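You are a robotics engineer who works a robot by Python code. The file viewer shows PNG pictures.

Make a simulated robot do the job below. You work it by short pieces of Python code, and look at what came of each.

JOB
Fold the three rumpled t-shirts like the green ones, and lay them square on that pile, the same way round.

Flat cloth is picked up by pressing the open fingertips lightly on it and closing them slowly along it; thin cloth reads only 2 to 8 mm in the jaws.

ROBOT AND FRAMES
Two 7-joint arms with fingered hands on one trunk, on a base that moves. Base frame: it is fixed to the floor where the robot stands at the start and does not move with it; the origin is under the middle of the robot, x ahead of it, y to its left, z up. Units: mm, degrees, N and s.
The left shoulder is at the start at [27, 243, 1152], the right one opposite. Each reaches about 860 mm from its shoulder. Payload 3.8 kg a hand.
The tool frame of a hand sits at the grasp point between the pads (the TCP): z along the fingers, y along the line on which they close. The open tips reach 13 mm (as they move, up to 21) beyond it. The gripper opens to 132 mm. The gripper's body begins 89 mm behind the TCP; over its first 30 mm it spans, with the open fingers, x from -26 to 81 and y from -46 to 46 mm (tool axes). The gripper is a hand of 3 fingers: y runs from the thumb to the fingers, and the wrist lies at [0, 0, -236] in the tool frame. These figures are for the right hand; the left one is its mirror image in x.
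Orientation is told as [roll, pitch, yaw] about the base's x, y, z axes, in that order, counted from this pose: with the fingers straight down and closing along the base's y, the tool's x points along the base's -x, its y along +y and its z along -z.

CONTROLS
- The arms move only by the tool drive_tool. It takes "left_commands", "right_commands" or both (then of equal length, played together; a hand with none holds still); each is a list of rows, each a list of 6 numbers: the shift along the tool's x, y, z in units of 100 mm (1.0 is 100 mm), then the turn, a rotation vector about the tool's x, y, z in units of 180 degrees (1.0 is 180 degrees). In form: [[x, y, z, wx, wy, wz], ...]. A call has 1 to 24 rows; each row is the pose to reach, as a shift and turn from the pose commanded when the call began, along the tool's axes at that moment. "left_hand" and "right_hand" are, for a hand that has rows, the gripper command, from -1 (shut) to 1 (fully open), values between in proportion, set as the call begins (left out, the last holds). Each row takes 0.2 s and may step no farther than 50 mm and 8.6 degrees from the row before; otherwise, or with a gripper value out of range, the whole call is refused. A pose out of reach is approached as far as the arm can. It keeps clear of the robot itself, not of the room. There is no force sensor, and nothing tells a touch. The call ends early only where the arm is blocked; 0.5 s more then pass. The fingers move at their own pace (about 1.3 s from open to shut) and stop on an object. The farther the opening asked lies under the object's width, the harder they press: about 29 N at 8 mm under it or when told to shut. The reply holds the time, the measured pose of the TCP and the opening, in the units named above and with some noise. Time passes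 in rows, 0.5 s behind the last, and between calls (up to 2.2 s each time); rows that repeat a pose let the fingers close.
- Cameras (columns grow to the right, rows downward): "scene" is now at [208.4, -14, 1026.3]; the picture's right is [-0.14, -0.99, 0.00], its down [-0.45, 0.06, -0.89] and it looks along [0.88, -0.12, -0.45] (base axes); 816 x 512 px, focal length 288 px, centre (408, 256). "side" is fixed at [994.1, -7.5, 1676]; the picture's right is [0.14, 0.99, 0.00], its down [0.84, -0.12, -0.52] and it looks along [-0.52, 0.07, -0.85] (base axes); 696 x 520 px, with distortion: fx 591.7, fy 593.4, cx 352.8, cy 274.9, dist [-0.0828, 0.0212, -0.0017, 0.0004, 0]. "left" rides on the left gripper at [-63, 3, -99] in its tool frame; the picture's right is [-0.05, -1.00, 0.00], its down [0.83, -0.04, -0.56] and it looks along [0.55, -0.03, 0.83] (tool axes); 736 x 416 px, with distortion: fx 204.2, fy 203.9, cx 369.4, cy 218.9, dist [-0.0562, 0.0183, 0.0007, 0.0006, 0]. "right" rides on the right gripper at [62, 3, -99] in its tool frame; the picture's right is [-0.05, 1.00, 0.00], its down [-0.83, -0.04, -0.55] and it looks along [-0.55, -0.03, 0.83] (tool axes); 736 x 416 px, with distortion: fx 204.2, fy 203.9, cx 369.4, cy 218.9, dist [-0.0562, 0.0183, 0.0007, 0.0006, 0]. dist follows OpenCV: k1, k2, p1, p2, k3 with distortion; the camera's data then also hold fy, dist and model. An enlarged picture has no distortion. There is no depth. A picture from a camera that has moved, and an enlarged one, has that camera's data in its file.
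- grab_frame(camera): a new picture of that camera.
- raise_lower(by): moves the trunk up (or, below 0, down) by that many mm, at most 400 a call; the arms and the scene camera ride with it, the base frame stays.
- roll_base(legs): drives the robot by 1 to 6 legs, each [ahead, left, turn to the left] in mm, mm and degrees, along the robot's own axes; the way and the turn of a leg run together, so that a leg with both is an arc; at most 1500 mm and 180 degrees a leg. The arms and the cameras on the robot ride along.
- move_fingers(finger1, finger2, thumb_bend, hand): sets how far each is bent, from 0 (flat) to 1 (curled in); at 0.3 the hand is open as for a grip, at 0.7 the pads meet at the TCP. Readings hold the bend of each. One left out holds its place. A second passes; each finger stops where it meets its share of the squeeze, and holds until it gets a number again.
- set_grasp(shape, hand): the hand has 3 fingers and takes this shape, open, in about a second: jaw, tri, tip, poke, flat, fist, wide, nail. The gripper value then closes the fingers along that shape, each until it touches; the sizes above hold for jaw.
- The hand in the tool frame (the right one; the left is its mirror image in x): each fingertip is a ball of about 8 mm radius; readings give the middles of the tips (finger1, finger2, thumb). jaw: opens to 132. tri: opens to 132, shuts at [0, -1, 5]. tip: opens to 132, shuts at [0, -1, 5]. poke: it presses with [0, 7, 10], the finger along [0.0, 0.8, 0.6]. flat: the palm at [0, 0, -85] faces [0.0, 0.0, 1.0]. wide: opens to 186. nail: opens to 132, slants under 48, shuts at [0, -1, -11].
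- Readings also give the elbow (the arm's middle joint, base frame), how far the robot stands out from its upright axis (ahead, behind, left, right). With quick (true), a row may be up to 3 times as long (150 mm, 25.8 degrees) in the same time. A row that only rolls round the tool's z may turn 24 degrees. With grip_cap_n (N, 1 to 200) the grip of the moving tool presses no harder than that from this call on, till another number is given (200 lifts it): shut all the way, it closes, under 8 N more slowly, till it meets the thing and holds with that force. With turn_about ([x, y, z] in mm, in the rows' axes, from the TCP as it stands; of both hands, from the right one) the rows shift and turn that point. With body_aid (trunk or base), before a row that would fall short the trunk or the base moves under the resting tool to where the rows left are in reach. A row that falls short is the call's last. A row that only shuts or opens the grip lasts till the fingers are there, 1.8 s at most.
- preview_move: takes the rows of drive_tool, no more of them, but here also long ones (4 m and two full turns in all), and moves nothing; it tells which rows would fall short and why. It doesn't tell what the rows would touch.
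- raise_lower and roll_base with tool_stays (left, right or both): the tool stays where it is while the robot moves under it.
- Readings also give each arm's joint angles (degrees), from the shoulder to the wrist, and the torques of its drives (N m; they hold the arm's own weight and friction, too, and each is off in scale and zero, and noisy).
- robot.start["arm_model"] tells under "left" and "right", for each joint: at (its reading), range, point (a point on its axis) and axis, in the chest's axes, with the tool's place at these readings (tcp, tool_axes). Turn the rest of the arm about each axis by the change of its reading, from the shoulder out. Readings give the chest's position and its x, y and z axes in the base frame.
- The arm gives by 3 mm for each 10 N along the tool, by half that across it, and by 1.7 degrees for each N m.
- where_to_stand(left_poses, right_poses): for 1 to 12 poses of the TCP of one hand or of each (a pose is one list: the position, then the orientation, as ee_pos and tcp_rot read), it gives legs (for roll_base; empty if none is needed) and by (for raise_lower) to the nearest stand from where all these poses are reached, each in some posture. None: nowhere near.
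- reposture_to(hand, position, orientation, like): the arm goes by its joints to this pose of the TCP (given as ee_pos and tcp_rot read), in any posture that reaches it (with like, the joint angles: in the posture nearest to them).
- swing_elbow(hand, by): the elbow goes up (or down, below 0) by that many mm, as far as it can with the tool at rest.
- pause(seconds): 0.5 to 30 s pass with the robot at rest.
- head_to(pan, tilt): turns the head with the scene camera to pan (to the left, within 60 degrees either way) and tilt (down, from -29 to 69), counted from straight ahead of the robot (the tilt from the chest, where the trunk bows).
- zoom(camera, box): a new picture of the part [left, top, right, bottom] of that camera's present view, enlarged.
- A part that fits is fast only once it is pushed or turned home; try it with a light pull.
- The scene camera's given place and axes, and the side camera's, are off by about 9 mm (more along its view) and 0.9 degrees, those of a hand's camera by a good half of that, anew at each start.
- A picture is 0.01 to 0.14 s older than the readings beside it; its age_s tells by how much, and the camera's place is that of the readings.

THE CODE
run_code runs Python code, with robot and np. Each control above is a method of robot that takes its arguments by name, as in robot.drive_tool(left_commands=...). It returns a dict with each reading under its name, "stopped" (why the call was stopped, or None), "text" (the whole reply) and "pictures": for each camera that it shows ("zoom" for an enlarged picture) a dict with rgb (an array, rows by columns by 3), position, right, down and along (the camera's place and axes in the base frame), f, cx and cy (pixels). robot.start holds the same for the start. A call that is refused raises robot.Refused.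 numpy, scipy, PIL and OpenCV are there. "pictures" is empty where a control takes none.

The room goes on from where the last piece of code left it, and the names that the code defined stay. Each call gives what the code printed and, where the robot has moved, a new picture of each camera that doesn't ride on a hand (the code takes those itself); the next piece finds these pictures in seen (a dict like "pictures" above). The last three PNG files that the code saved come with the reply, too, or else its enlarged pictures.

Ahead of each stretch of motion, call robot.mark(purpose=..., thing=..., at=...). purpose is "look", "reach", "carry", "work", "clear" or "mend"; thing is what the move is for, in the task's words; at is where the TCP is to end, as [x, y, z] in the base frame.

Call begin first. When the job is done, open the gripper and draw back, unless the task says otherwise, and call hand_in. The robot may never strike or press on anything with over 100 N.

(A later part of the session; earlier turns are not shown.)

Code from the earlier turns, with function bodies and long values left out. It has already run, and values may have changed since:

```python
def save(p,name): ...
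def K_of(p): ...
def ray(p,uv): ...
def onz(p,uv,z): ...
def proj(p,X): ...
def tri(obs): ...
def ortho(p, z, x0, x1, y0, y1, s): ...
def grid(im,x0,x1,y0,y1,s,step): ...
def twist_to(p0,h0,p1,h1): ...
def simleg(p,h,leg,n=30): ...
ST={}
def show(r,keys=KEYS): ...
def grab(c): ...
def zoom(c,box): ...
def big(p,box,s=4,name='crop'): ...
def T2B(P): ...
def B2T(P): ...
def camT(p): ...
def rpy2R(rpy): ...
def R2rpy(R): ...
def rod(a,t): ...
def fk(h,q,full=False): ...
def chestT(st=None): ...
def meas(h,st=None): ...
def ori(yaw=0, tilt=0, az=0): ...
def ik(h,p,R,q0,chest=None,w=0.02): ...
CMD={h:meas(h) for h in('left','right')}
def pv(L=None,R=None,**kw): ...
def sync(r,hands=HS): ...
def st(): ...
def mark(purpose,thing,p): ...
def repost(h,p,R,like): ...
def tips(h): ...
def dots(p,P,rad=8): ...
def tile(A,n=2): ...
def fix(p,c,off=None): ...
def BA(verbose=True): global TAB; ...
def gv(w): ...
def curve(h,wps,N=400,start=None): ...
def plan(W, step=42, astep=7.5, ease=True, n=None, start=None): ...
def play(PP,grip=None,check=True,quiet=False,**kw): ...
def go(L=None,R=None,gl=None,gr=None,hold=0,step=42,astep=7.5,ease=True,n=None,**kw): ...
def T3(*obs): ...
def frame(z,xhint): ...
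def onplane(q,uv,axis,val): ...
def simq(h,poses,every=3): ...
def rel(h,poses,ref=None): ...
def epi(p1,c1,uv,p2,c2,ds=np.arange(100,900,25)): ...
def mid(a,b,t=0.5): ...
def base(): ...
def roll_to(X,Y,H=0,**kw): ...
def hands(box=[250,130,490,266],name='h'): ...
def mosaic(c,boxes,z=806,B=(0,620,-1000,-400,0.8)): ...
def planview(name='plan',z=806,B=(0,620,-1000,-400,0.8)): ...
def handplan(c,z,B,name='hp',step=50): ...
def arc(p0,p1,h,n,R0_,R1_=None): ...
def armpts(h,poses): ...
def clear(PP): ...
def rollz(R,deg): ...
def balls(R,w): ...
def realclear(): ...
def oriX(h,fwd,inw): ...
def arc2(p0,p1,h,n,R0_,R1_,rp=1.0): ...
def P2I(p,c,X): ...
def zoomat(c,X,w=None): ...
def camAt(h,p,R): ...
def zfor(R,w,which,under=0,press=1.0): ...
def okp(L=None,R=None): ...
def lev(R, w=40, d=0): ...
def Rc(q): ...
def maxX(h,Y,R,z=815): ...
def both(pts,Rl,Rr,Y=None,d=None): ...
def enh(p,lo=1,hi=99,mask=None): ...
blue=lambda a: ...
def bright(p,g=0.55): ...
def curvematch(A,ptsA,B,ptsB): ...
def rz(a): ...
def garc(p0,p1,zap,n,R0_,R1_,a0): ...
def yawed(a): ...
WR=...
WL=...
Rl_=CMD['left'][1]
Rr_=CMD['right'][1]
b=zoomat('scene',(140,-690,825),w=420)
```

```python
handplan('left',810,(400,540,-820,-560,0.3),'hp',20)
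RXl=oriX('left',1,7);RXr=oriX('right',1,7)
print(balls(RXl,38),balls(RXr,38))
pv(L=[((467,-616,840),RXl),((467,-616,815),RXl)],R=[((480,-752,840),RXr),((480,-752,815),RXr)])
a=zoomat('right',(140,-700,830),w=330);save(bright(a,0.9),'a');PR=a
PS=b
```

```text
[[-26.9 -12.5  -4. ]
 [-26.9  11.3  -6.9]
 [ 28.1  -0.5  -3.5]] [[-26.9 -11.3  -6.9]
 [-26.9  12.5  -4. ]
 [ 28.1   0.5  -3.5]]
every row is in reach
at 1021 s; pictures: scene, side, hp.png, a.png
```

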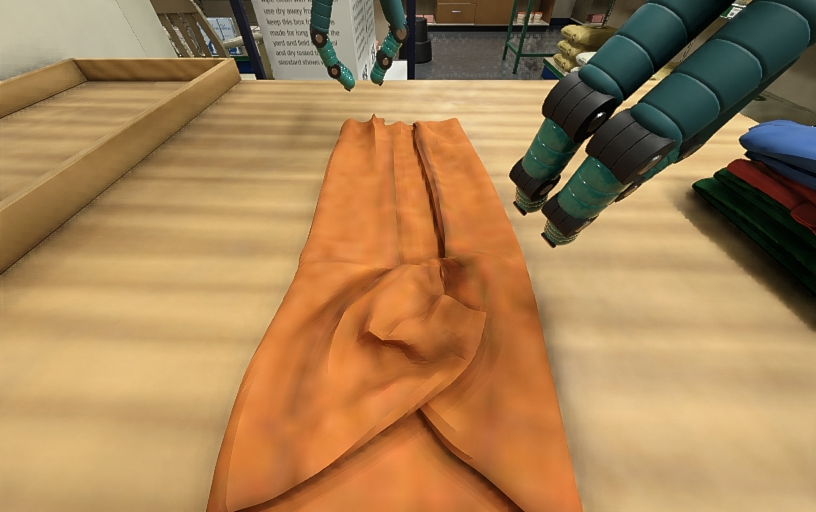

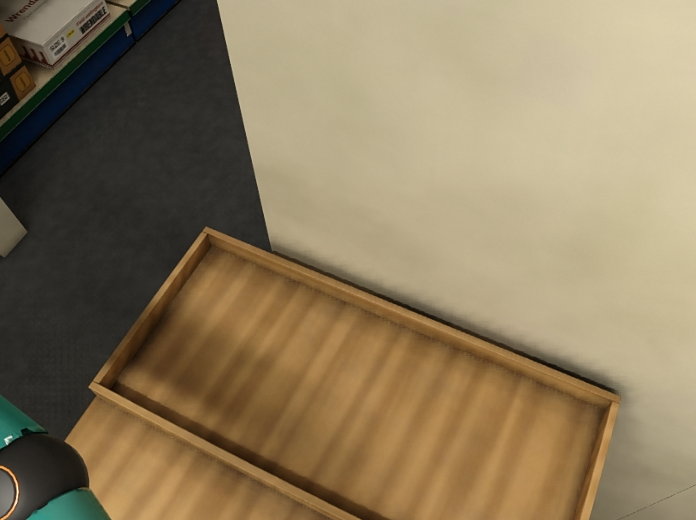

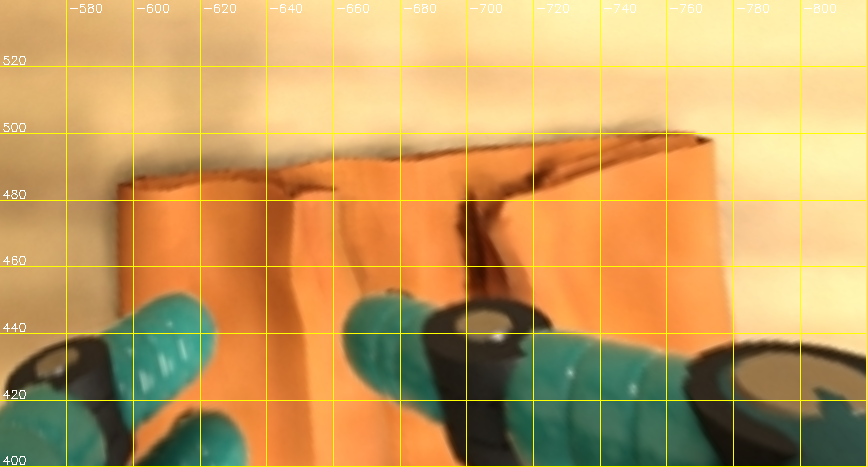

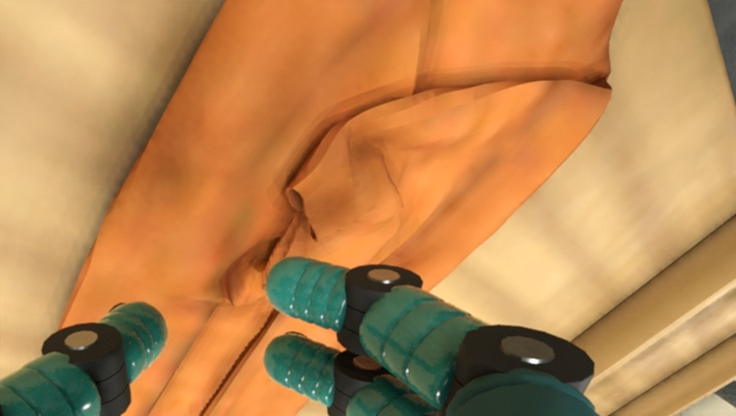

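```python
print(T3((PR,'right',(290,190)),(PS,'scene',(565,228))))
print(T3((PR,'right',(400,207)),(PS,'scene',(335,265))))
print(T3((PR,'right',(312,235)),(PS,'scene',(483,195))))
for uv in [(610,85),(605,30),(415,92)]: print(uv,np.round(onz(fix(PR,'right'),uv,808)))
handplan('right',808,(-40,260,-820,-560,0.35),'hp',20)
```

```text
(array([ 145.4, -744.1,  834.9]), [0.2, 0.2])
(array([ 135.2, -665.7,  818.4]), [9.8, 13.1])
(array([ 158.8, -717.7,  832.8]), [3.4, 4.0])
(610, 85) [  41. -598.  808.]
(605, 30) [  34. -629.  808.]
(415, 92) [  94. -697.  808.]
at 1021 s; pictures: hp.png
```

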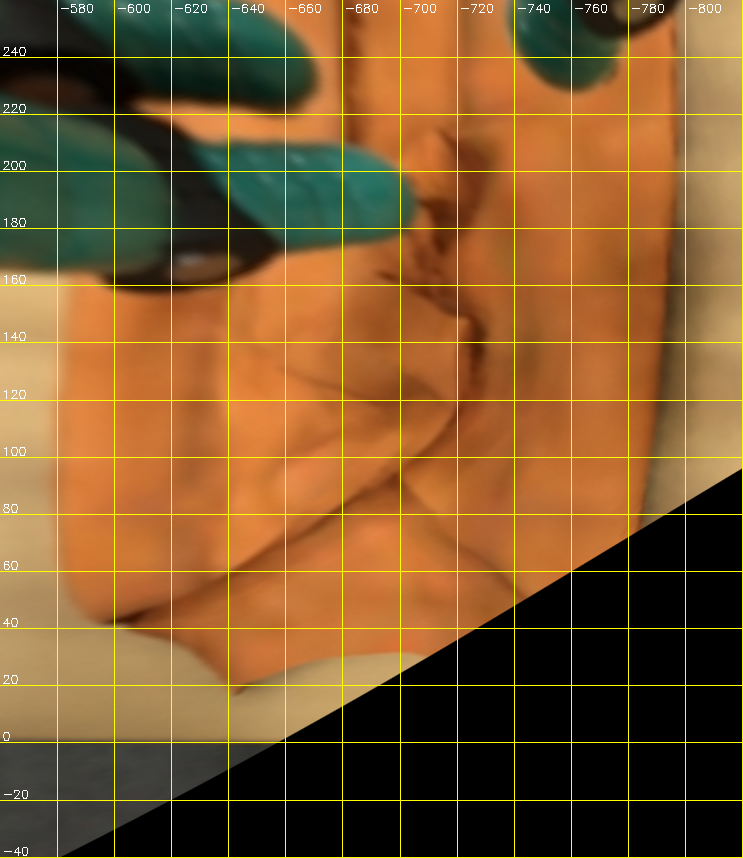

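```python
gl_=np.array([468,-616,815.]);gr_=np.array([479,-752,815.])
mark('reach','orange t-shirt: hem',gr_)
WL=[((462,-620,888),mid(CMD['left'][1],RXl,0.45)),((466,-616,868),mid(CMD['left'][1],RXl,0.9)),(gl_+[0,0,24],RXl)]
WR=[((310,-775,900),mid(CMD['right'][1],RXr,0.5)),((445,-757,875),mid(CMD['right'][1],RXr,0.92)),(gr_+[0,0,24],RXr)]
PP=plan({'left':WL,'right':WR},42,7.5);clear(PP)
go(L=WL,R=WR,gl=38,gr=38)
print(tips('left'),tips('right'),realclear())
handplan('left',812,(400,540,-820,-560,0.35),'hp',20)
handplan('right',812,(400,540,-820,-560,0.35),'hp2',20)
```

```text
arm axis distance [311, 289, 267, 245, 224, 204, 185, 169, 155, 144, 137, 136]
left [ 468.1 -615.7  838.3] err [ 0.1  0.3 -0.7] z [ 0.  -0.1 -1. ] w 37.8 q [ 96.  25. -93.  42. -72.  69.  33.]
right [ 479.  -753.4  838.1] err [ 0.  -1.4 -0.9] z [ 0.   0.1 -1. ] w 38.9 q [  89.   18.  -61.   31. -101.   80.   29.]
t 1023.7 base [-148.6 -689.8] 0.1 chest [-154.  -693.2 1167.9] stopped None
[[ 441.9 -604.6  831.1]
 [ 440.9 -628.5  834.4]
 [ 496.8 -615.6  835.2]] [[ 452.2 -764.6  831.4]
 [ 451.5 -741.7  834.6]
 [ 507.4 -753.1  834.6]] 138.0975742002732
at 1024 s; pictures: scene, side, hp.png, hp2.png
```

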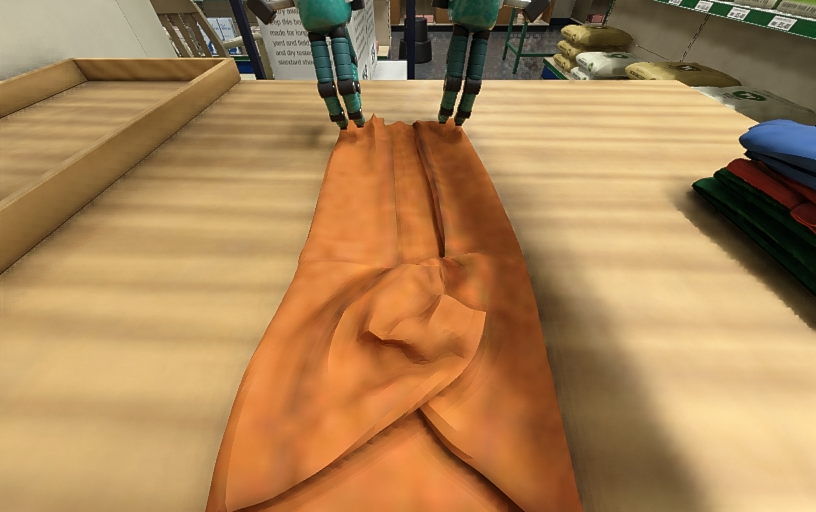

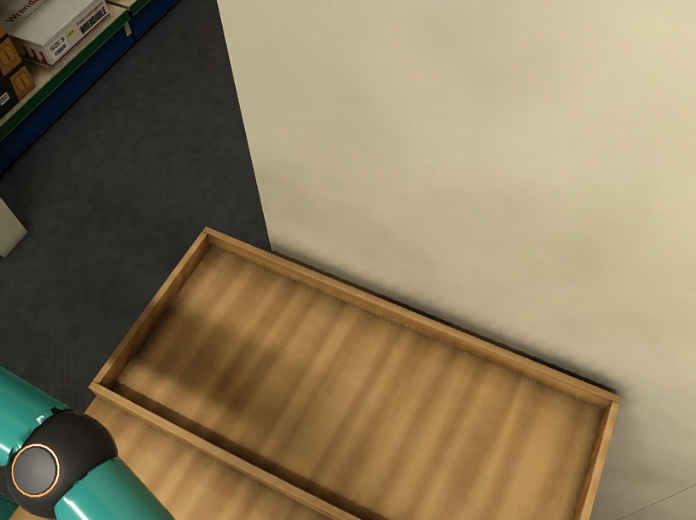

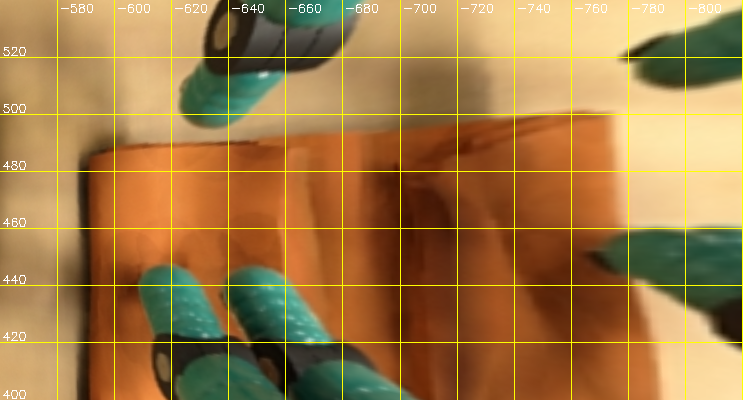

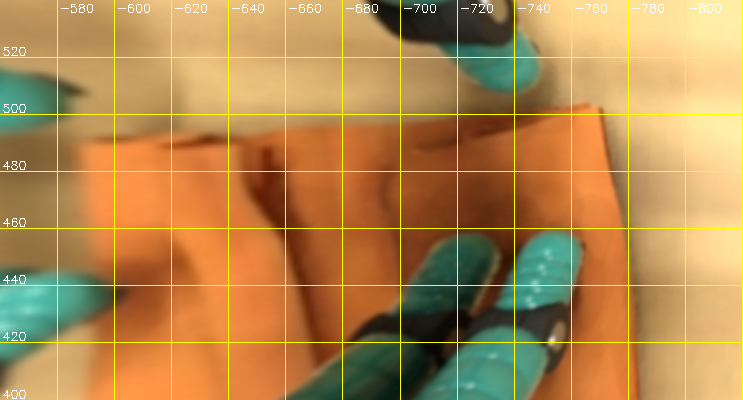

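```python
gl_=np.array([471,-616,815.]);gr_=np.array([482,-752,815.])
go(L=[(gl_+[0,0,12],RXl),(gl_,RXl)],R=[(gr_+[0,0,12],RXr),(gr_,RXr)],n=3,quiet=True);print(tips('left'),tips('right'))
go(L=[(gl_+[-12,0,0],RXl)],R=[(gr_+[-12,0,0],RXr)],gl=0,gr=0,n=4,hold=3,grip_cap_n=7,quiet=True);print(ST['left_grip_width'],ST['right_grip_width'])
mark('work','orange t-shirt: fold the hem up to the collar',(48,-756,838))
go(L=[(gl_+[-16,1,28],RXl)],R=[(gr_+[-16,-1,28],RXr)],n=4,grip_cap_n=14)
a=zoomat('left',CMD['left'][0],w=300);save(bright(a,0.8),'a')
b=zoomat('right',CMD['right'][0],w=300);save(bright(b,0.8),'b')
c=zoomat('scene',(460,-685,825),w=190);save(bright(c,0.8),'c')
```

```text
[[ 444.1 -605.1  811.9]
 [ 442.7 -629.1  815.1]
 [ 498.7 -616.4  815.8]] [[ 455.7 -764.5  812.5]
 [ 453.3 -741.2  815.1]
 [ 509.2 -752.5  815. ]]
0.3 1.9
left [ 455.4 -614.7  841.8] err [ 0.4  0.3 -1.2] z [ 0.  -0.1 -1. ] w 0.3 q [ 97.  29. -93.  50. -73.  68.  37.]
right [ 465.2 -752.7  842.5] err [-0.8  0.3 -0.5] z [ 0.   0.1 -1. ] w 0.1 q [  87.   22.  -62.   42. -101.   81.   35.]
t 1029.0 base [-148.6 -689.8] 0.2 chest [-154.7 -691.1 1169. ] stopped None
at 1029 s; pictures: scene, side, a.png, b.png, c.png
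```

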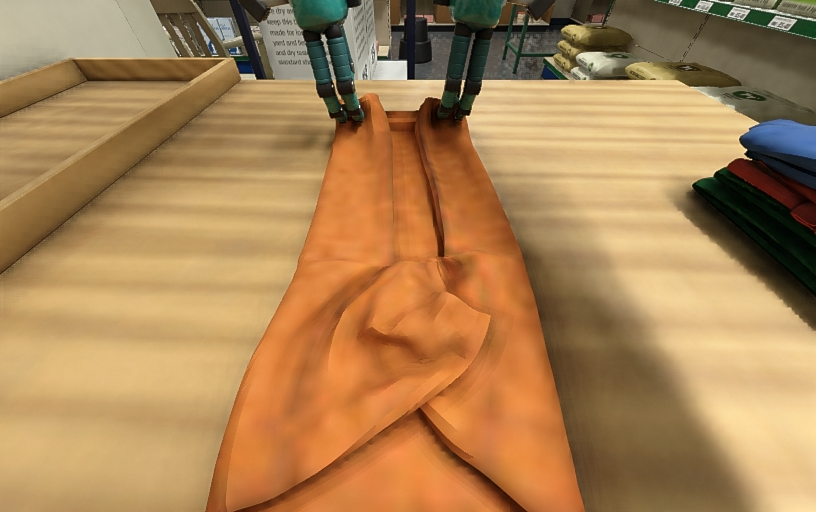

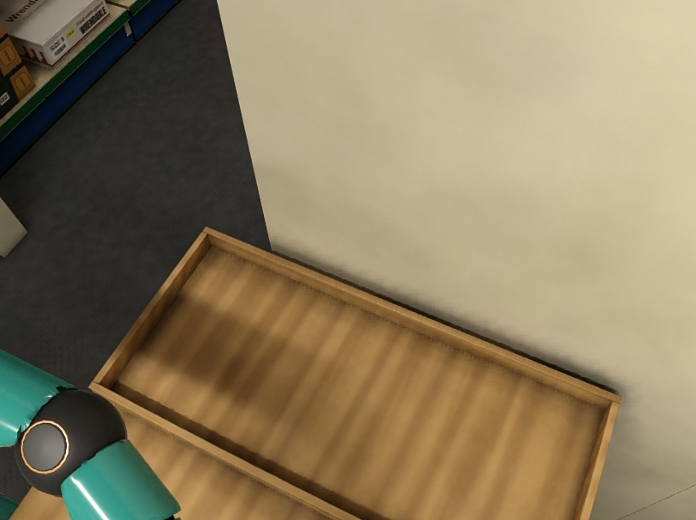

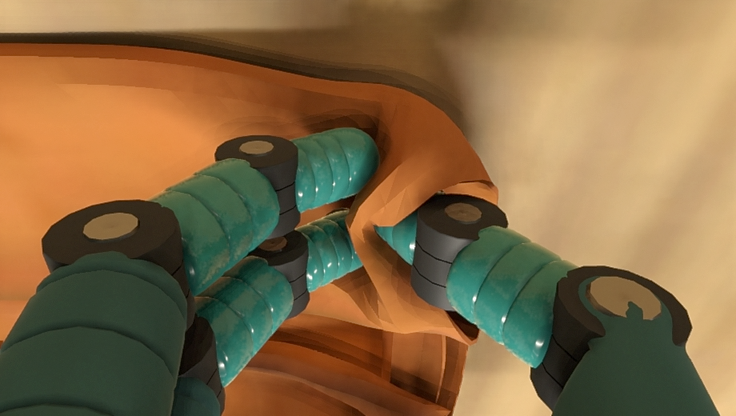

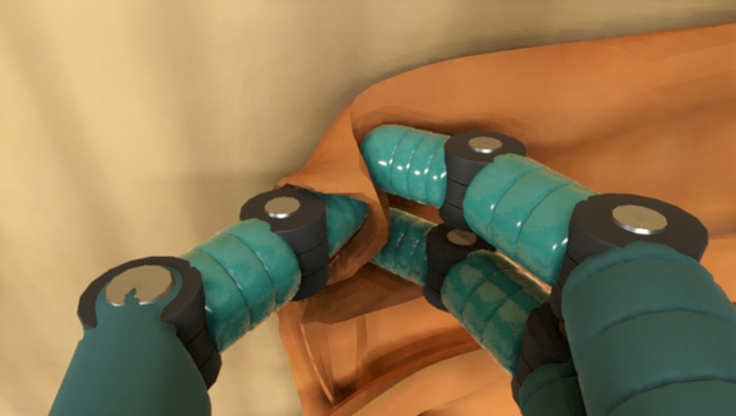

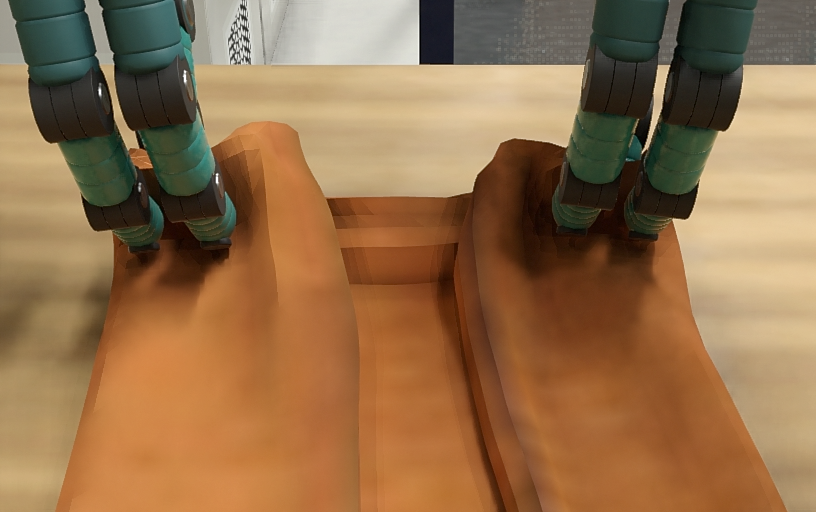

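```python
def two(pts,Rl,Rr):
    return dict(L=[((x,yl,z),Rl) for x,z,yl,dx in pts],R=[((x+dx,yl-138,z),Rr) for x,z,yl,dx in pts])
go(**two([(428,882,-615,9),(385,925,-616,7),(328,975,-617,4)],RXl,RXr),step=30,quiet=True)
roll_to(-298,-690,0)
planview('plan',812,B=(-40,460,-860,-500,0.6))
```

```text
[]
left [ 179.3 -619.6  974.1] err [0. 0. 0.] z [ 0.  -0.1 -1. ] w 0.3 q [111.  51. -93.  97. -73.  70.  65.]
right [ 183.7 -756.6  972.1] err [0. 0. 0.] z [ 0.   0.1 -1. ] w 0.1 q [ 86.  43. -56.  94. -94.  95.  68.]
t 1033.8 base [-303.2 -692.1] 0.1 chest [-303.5 -691.6 1169.2] stopped None
at 1034 s; pictures: scene, side, plan.png
```

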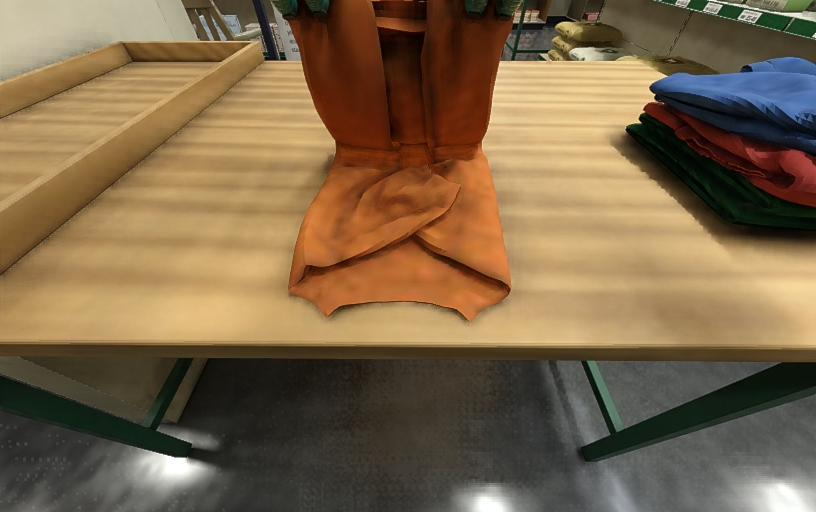

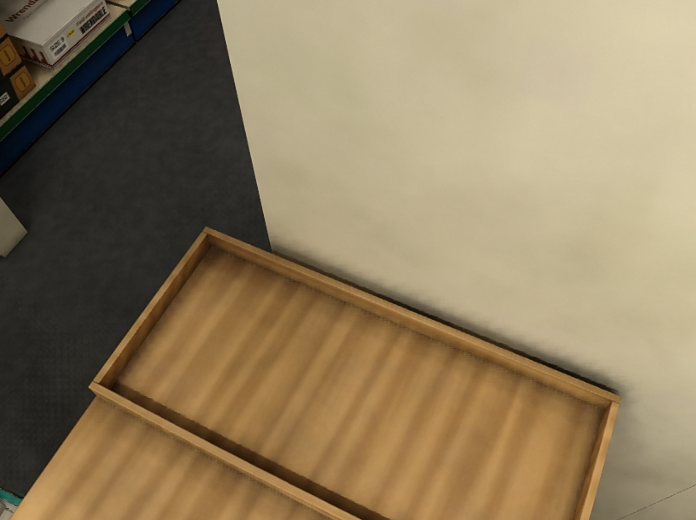

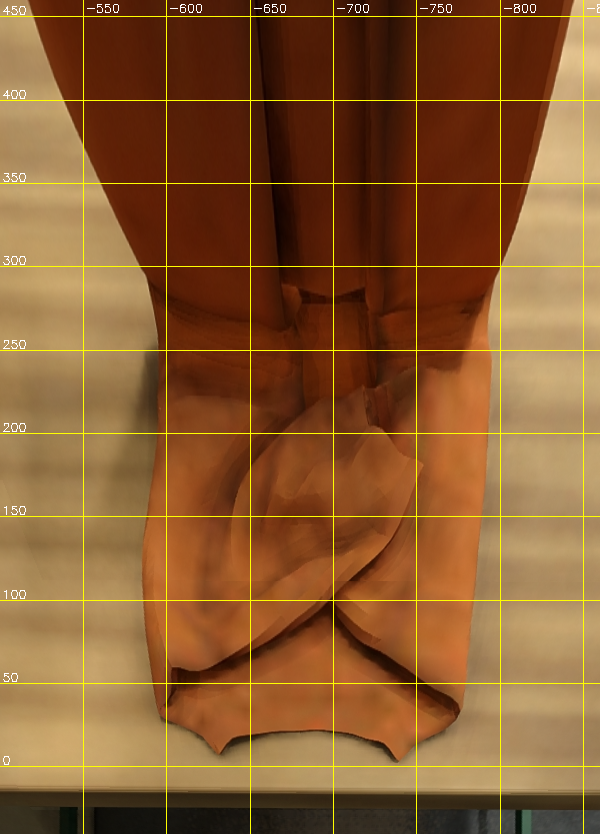

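```python
go(**two([(128,930,-617,2),(84,884,-617,0),(48,839,-616,-2)],RXl,RXr),step=28)
planview('plan',822,B=(-40,360,-860,-500,0.5))
a=zoomat('left',(130,-680,820),w=520);save(bright(a,0.8),'a')
b=zoomat('right',(130,-690,820),w=520);save(bright(b,0.8),'b')
```

```text
left [  50.5 -616.2  840.2] err [ 2.5 -0.2  1.2] z [ 0.  -0.1 -1. ] w 0.3 q [ 101.   50. -103.  122. -100.   55.   95.]
right [  46.9 -755.   840.8] err [ 0.9 -1.   1.8] z [ 0.   0.1 -1. ] w 0.1 q [  69.   45.  -66.  122. -111.   87.   88.]
t 1036.4 base [-303.4 -692. ] 0.1 chest [-304.4 -692.7 1169.5] stopped None
at 1036 s; pictures: scene, side, plan.png, a.png, b.png
```

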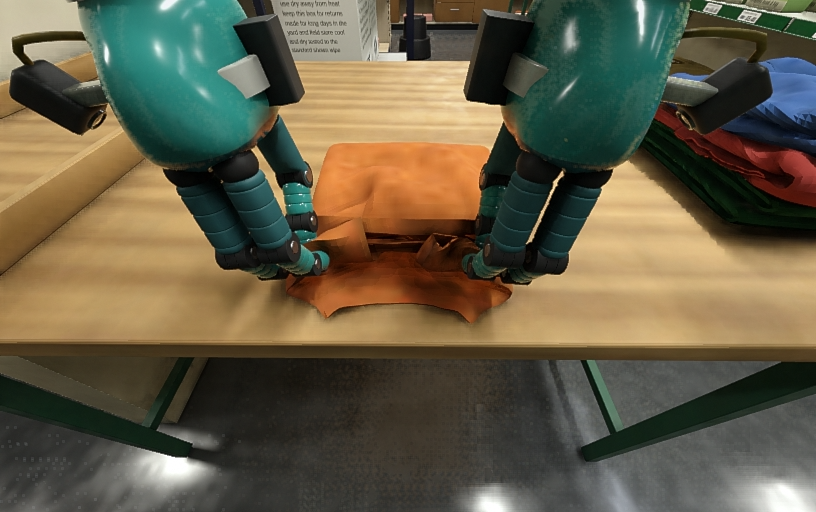

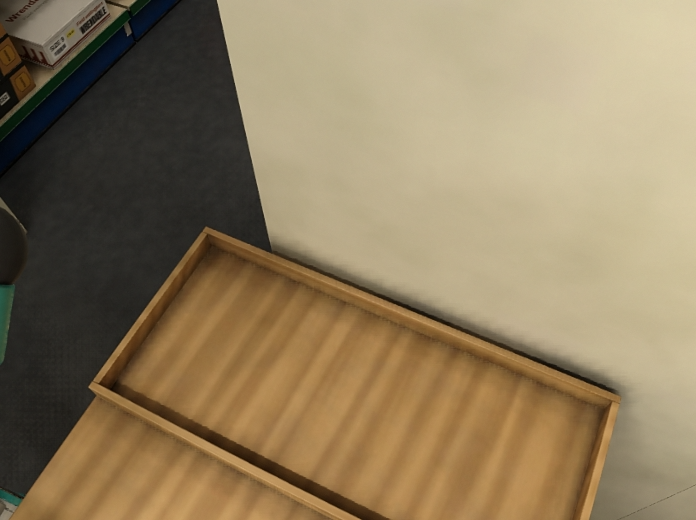

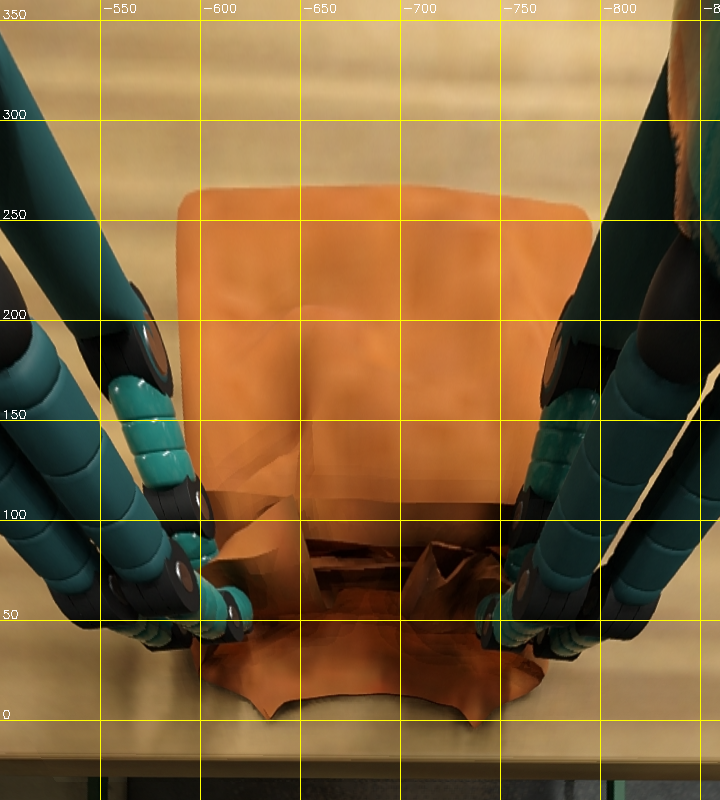

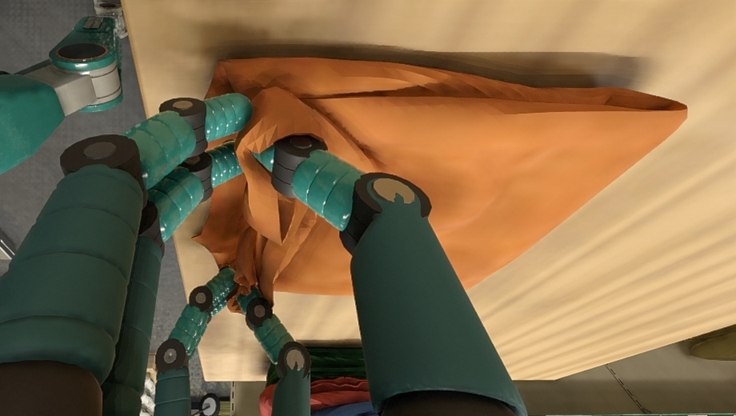

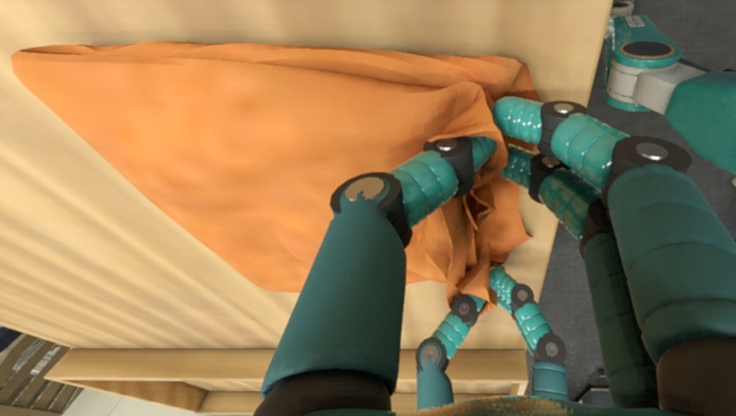

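```python
mark('clear','orange t-shirt',(10,-754,905))
go(**two([(39,840,-616,-2)],RXl,RXr),gl=30,gr=30,n=3,quiet=True)
go(**two([(20,848,-616,-2),(2,858,-616,-2),(-2,876,-616,-2),(12,906,-614,-2)],RXl,RXr),step=18)
planview('plan',825,B=(-40,360,-860,-500,0.5))
a=zoomat('left',(110,-680,820),w=420);save(bright(a,0.8),'a')
b=zoomat('right',(110,-690,820),w=420);save(bright(b,0.8),'b')
```

```text
left [  12.5 -613.4  906.2] err [0.5 0.6 0.2] z [ 0.  -0.1 -1. ] w 31.2 q [108.  56. -98. 133. -94.  60.  99.]
right [  10.9 -754.4  906.7] err [ 0.9 -2.4  0.7] z [ 0.   0.1 -1. ] w 30.9 q [  74.   46.  -60.  131. -102.   94.   97.]
t 1039.6 base [-303.4 -692. ] 0.1 chest [-304.7 -692.6 1169.8] stopped None
at 1040 s; pictures: scene, side, plan.png, a.png, b.png
```

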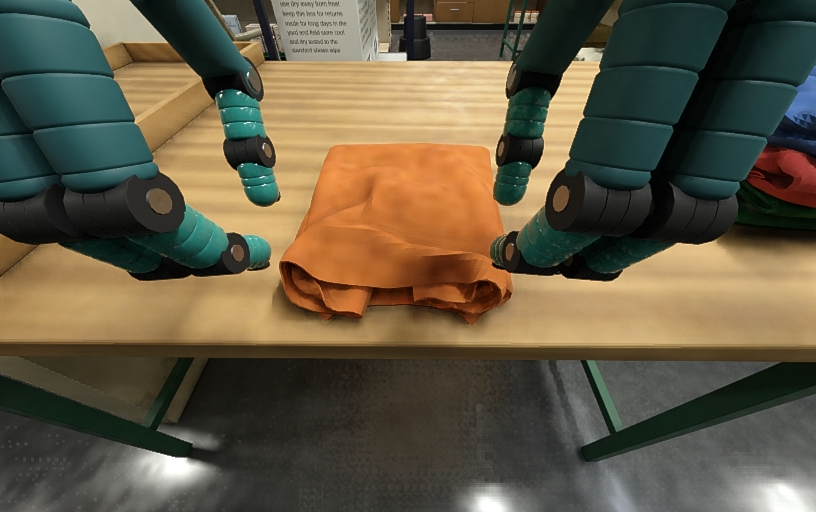

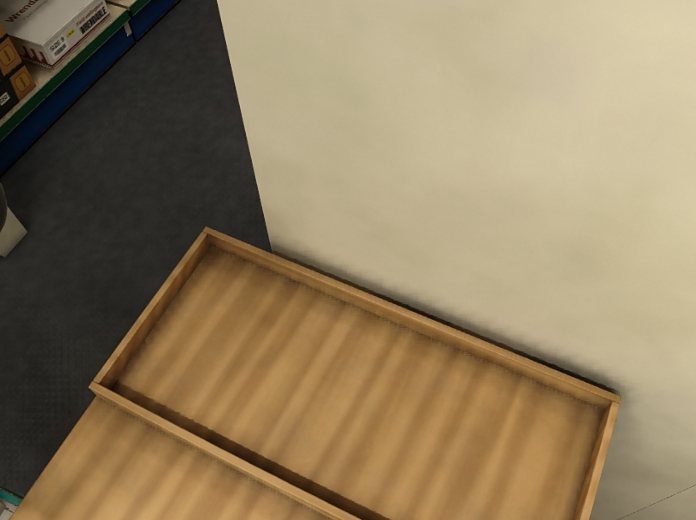

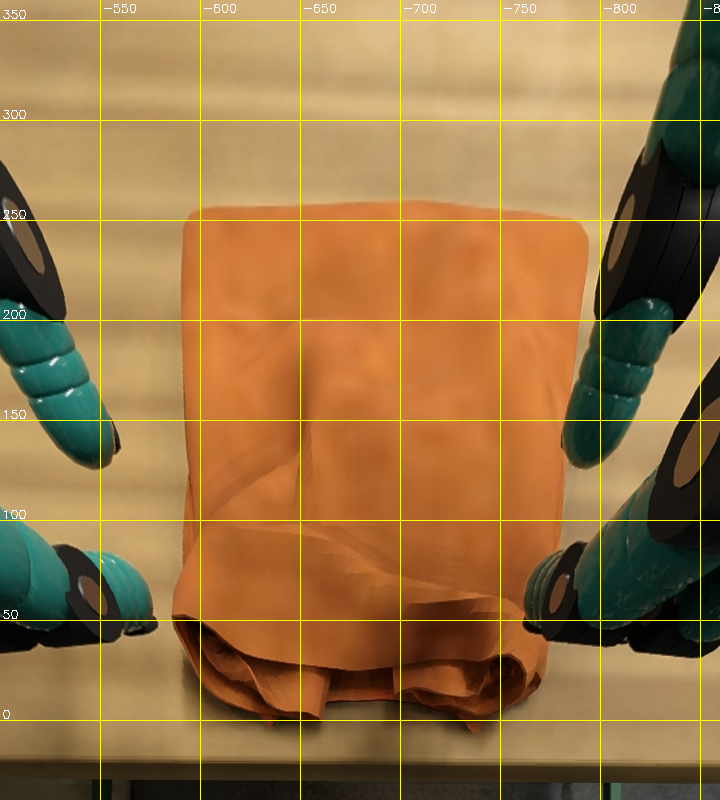

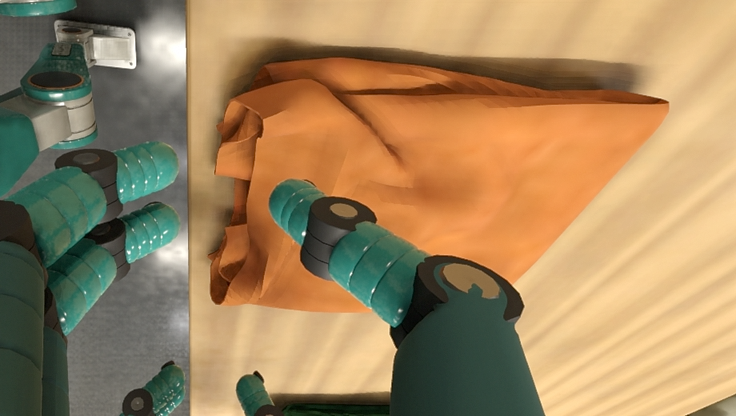

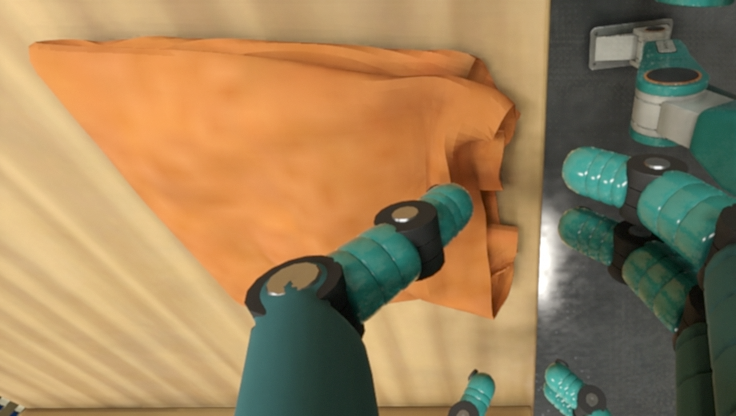

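```python
RCl=oriX('left',-12,8);RCr=oriX('right',-12,8)
print(balls(RCl,50),balls(RCr,50))
mark('reach','folded orange t-shirt',(228,-755,820))
go(**both([(110,908),(205,890),(228,858)],[mid(RXl,RCl,0.4),mid(RXl,RCl,0.9),RCl],[mid(RXr,RCr,0.4),mid(RXr,RCr,0.9),RCr],Y=-691,d=64),gl=50,gr=50)
print(tips('left'),tips('right'),realclear())
handplan('left',812,(140,320,-820,-560,0.35),'hp',20)
handplan('right',812,(140,320,-820,-560,0.35),'hp2',20)
```

```text
[[-33.  -12.6   3.7]
 [-33.7  11.2   0.4]
 [ 32.4  -0.6 -10.9]] [[-33.7 -11.2   0.4]
 [-33.   12.6   3.7]
 [ 32.4   0.6 -10.9]]
left [ 228.9 -626.2  858.4] err [0.9 0.8 0.4] z [-0.2 -0.1 -1. ] w 50.4 q [ 97.  34. -92.  62. -66.  76.  44.]
right [ 228.7 -754.8  859.4] err [0.7 0.2 1.4] z [-0.2  0.1 -1. ] w 50.2 q [ 82.  30. -61.  61. -93.  92.  46.]
t 1041.6 base [-303.4 -692. ] 0.1 chest [-304.6 -692.6 1169.5] stopped None
[[ 194.7 -614.8  858.7]
 [ 195.5 -639.   861.5]
 [ 261.3 -626.8  847.3]] [[ 195.4 -765.7  859.3]
 [ 195.6 -742.6  862.1]
 [ 261.  -754.4  848.7]] 128.58339706198456
at 1042 s; pictures: scene, side, hp.png, hp2.png
```

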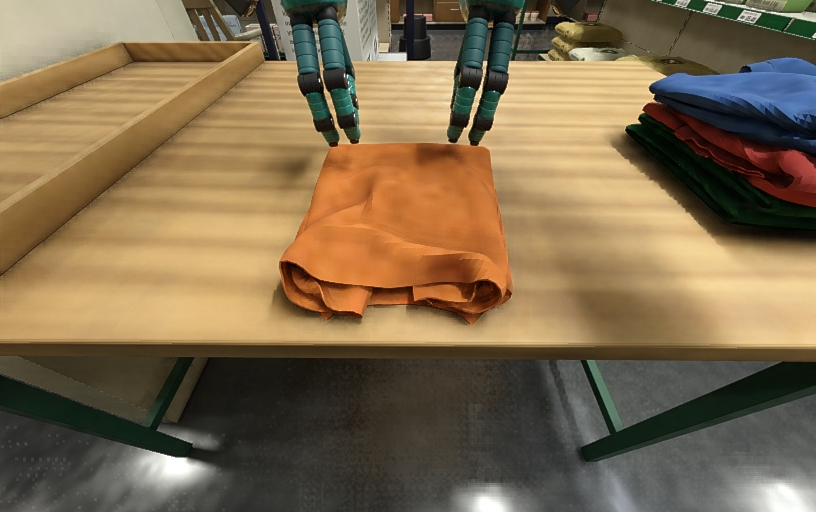

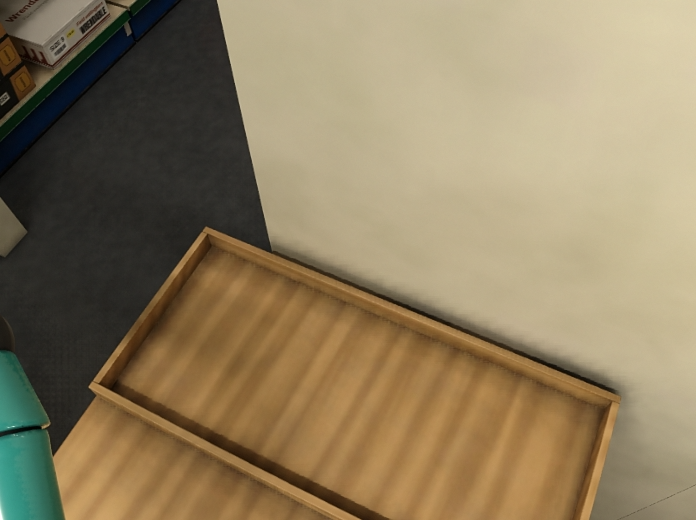

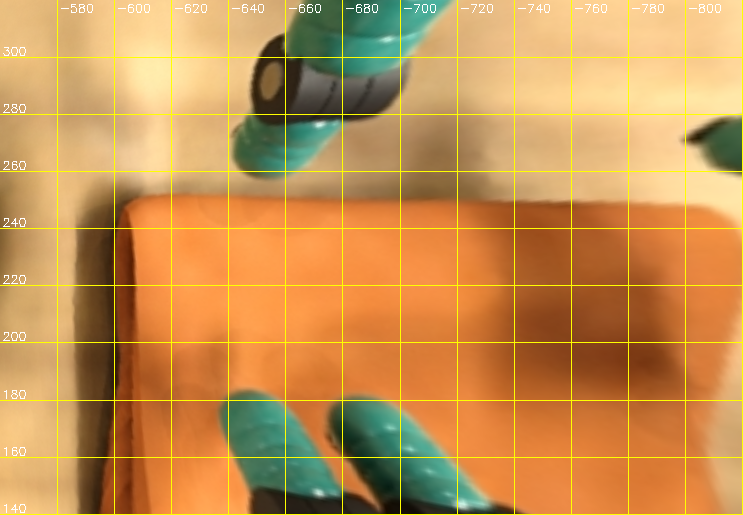

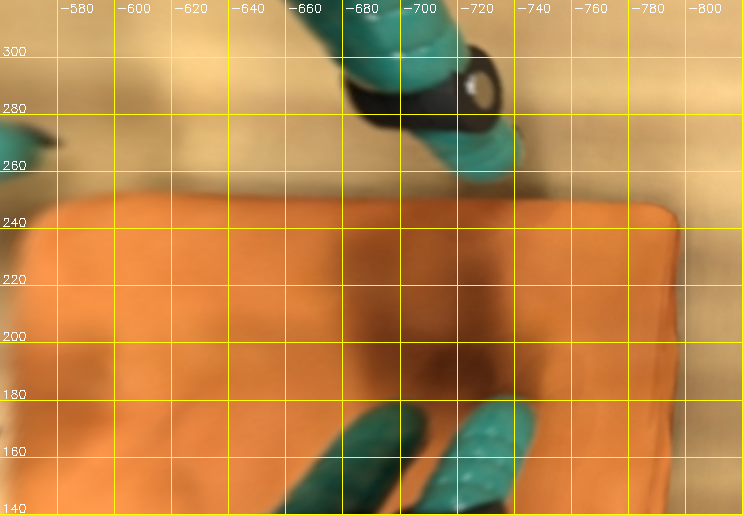

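```python
Yc=-695
go(**both([(231,840),(230,820.5)],RCl,RCr,Y=Yc,d=64),n=4,quiet=True);print(tips('left'),tips('right'))
go(**both([(218,815.5)],RCl,RCr,Y=Yc,d=64),gl=0,gr=0,n=4,hold=4,grip_cap_n=7,quiet=True);print(ST['left_grip_width'],ST['right_grip_width'])
mark('carry','folded orange t-shirt',(135,-1179,902))
go(**both([(212,850)],RCl,RCr,Y=Yc,d=64),n=4,grip_cap_n=14)
a=zoomat('left',CMD['left'][0],w=330);save(bright(a,0.8),'a')
b=zoomat('right',CMD['right'][0],w=330);save(bright(b,0.8),'b')
```

```text
[[ 197.1 -619.   822.4]
 [ 197.8 -643.2  825.1]
 [ 263.7 -631.   811.4]] [[ 197.3 -769.8  821.9]
 [ 197.5 -746.8  824.7]
 [ 262.9 -758.6  811.5]]
11.7 7.3
left [ 212.5 -630.1  848.7] err [ 0.5  0.9 -1.3] z [-0.2 -0.1 -1. ] w 9.5 q [ 96.  35. -92.  67. -67.  73.  47.]
right [ 212.7 -759.8  849.9] err [ 0.7 -0.8 -0.1] z [-0.2  0.1 -1. ] w 5.9 q [ 80.  32. -61.  67. -93.  91.  50.]
t 1047.3 base [-303.4 -692. ] 0.1 chest [-304.3 -691.3 1168.8] stopped None
at 1049 s; pictures: scene, side, a.png, b.png
```

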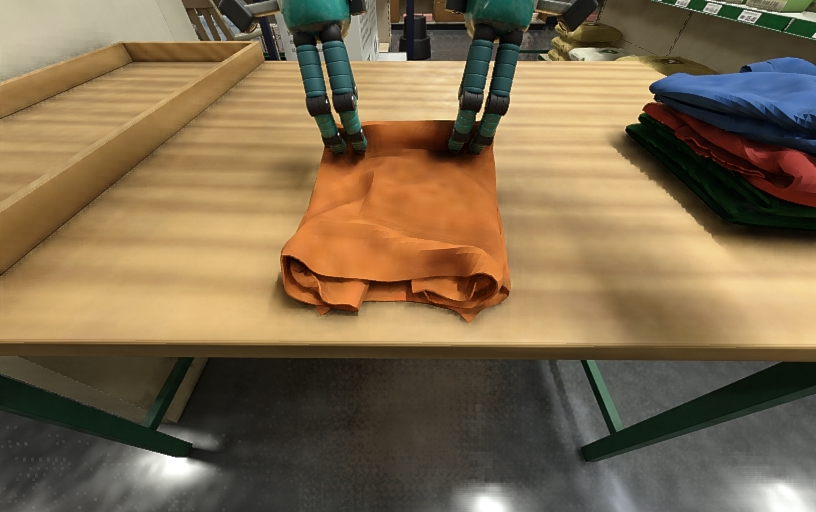

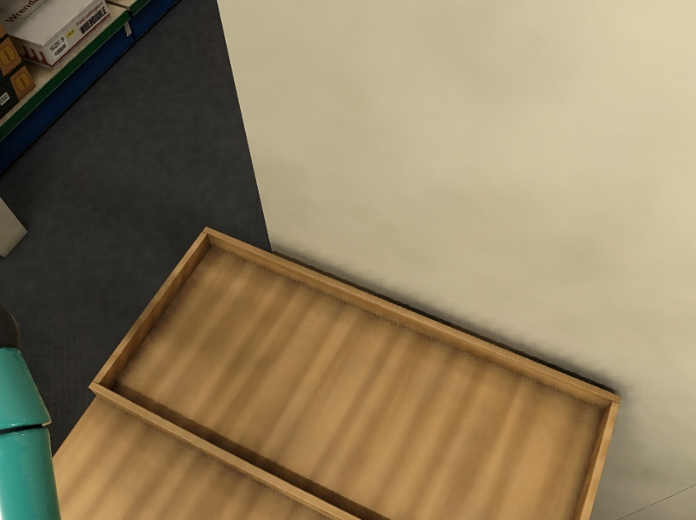

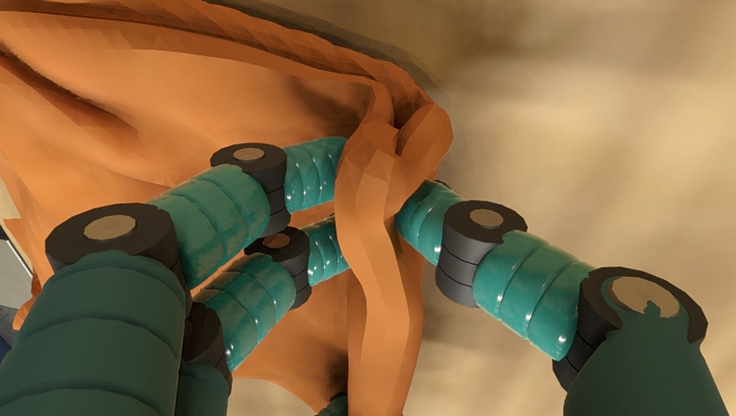

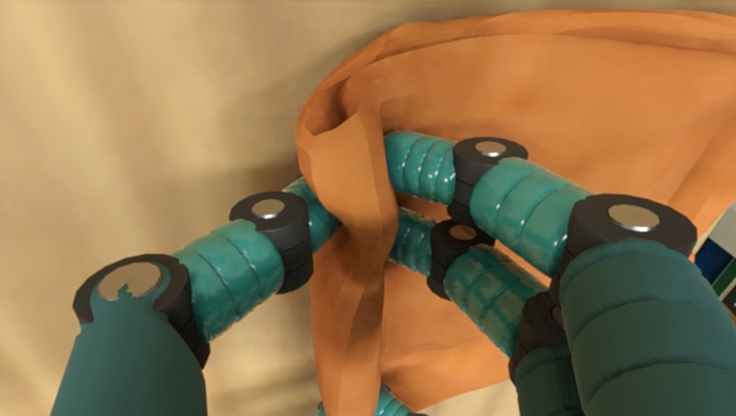

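```python
RHl=oriX('left',8,9);RHr=oriX('right',8,9)
ts=[0.05,0.3,0.65,1]
go(**both([(205,890),(200,960),(205,1050),(225,1180)],[mid(RCl,RHl,t) for t in ts],[mid(RCr,RHr,t) for t in ts],Y=Yc,d=64),step=32)
print(realclear())
a=grab('left');save(bright(a,0.8),'a')
b=zoomat('scene',(230,-1114,880),w=200);save(bright(b,0.8),'b')
```

```text
left [ 223.8 -630.3 1180.8] err [-1.2  0.7  0.8] z [ 0.1 -0.1 -1. ] w 9.7 q [126.  49. -84.  77. -64.  88.  55.]
right [ 225.3 -759.5 1180.9] err [ 0.3 -0.5  0.9] z [ 0.1  0.2 -1. ] w 5.9 q [111.  45. -56.  77. -82. 103.  59.]
t 1052.7 base [-303.4 -692.1] 0.1 chest [-303.9 -691.3 1168.5] stopped None
129.28398972804032
at 1054 s; pictures: scene, side, a.png, b.png
```

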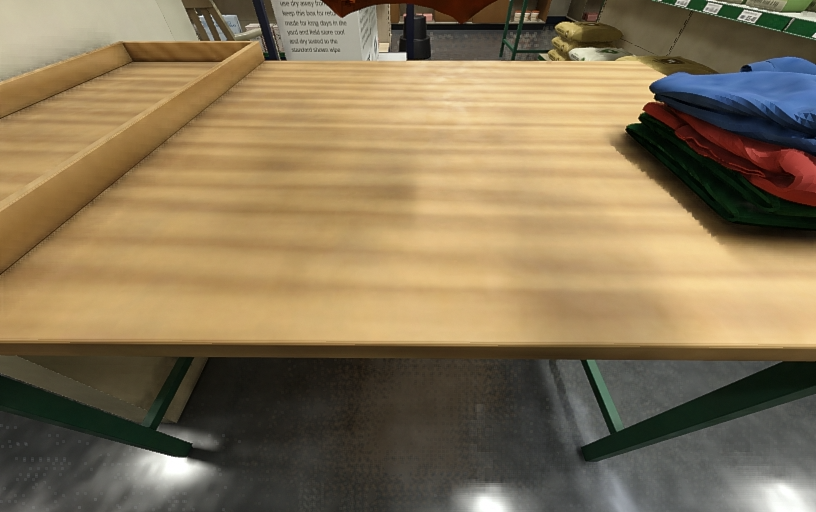

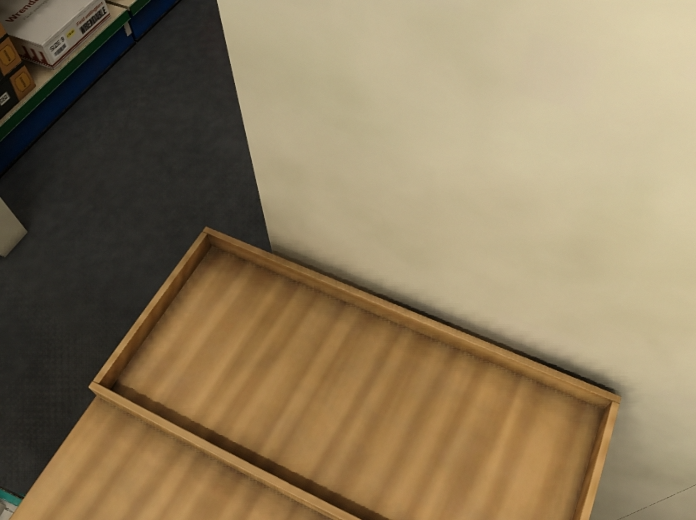

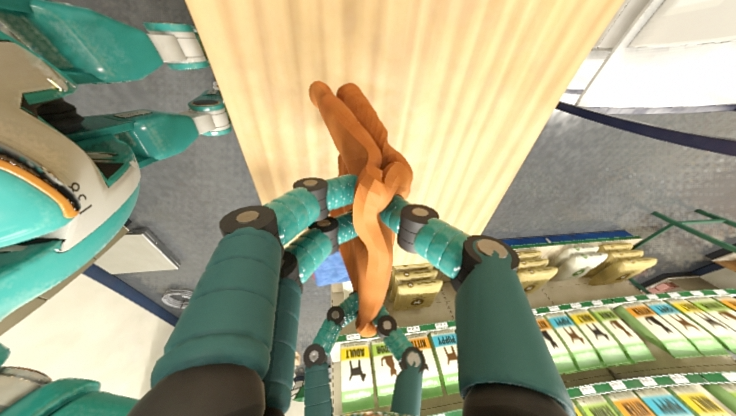

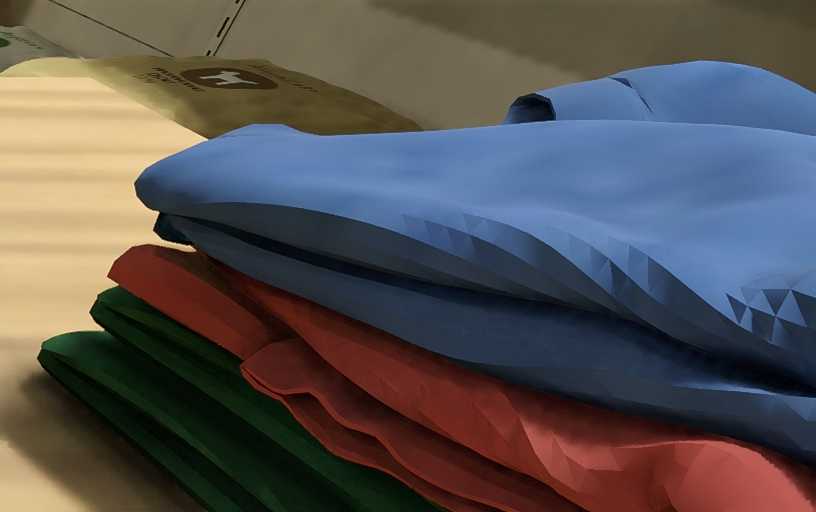

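```python
Ppile0=b
p=seen['scene']
for uv in [(342,16),(465,22),(405,8)]: print([np.round(onplane(fix(p,'scene'),uv,0,x)) for x in (210,235)])
# top of the pile seen from here
for uv in [(700,62),(560,122),(265,125),(150,165)]: print([np.round(onplane(fix(Ppile0,'scene'),uv,1,y)) for y in (-1020,-1114,-1200)])
```

```text
[array([ 210., -637.,  961.]), array([ 235., -632.,  957.])]
[array([ 210., -742.,  956.]), array([ 235., -746.,  952.])]
[array([ 210., -690.,  965.]), array([ 235., -690.,  962.])]
[array([  189., -1020.,   934.]), array([  274., -1114.,   914.]), array([  352., -1200.,   895.])]
[array([  208., -1020.,   918.]), array([  299., -1114.,   893.]), array([  382., -1200.,   870.])]
[array([  291., -1020.,   895.]), array([  406., -1114.,   863.]), array([  510., -1200.,   835.])]
[array([  327., -1020.,   873.]), array([  452., -1114.,   836.]), array([  567., -1200.,   802.])]
at 1054 s; pictures: none, as the robot has not moved
```

```python
roll_to(-335,-1114,0)
r=robot.head_to(pan=0,tilt=24);sync(r,())
a=zoomat('scene',(220,-1114,930),w=330);save(bright(a,0.8),'a');PS=a
handplan('left',900,(40,420,-1280,-950,0.5),'hp',20)
handplan('right',900,(40,420,-1280,-950,0.5),'hp2',20)
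```

```text
[]
left [  193.7 -1052.1  1180.7] err [0. 0. 0.] z [ 0.1 -0.1 -1. ] w 9.7 q [126.  49. -84.  77. -64.  88.  55.]
right [  191.4 -1179.5  1180.9] err [0. 0. 0.] z [ 0.1  0.2 -1. ] w 5.9 q [111.  45. -56.  77. -82. 103.  59.]
t 1057.9 base [ -339.5 -1110.1] -0.3 chest [ -337.7 -1107.8  1169.3] stopped None
at 1060 s; pictures: scene, side, a.png, hp.png, hp2.png
```

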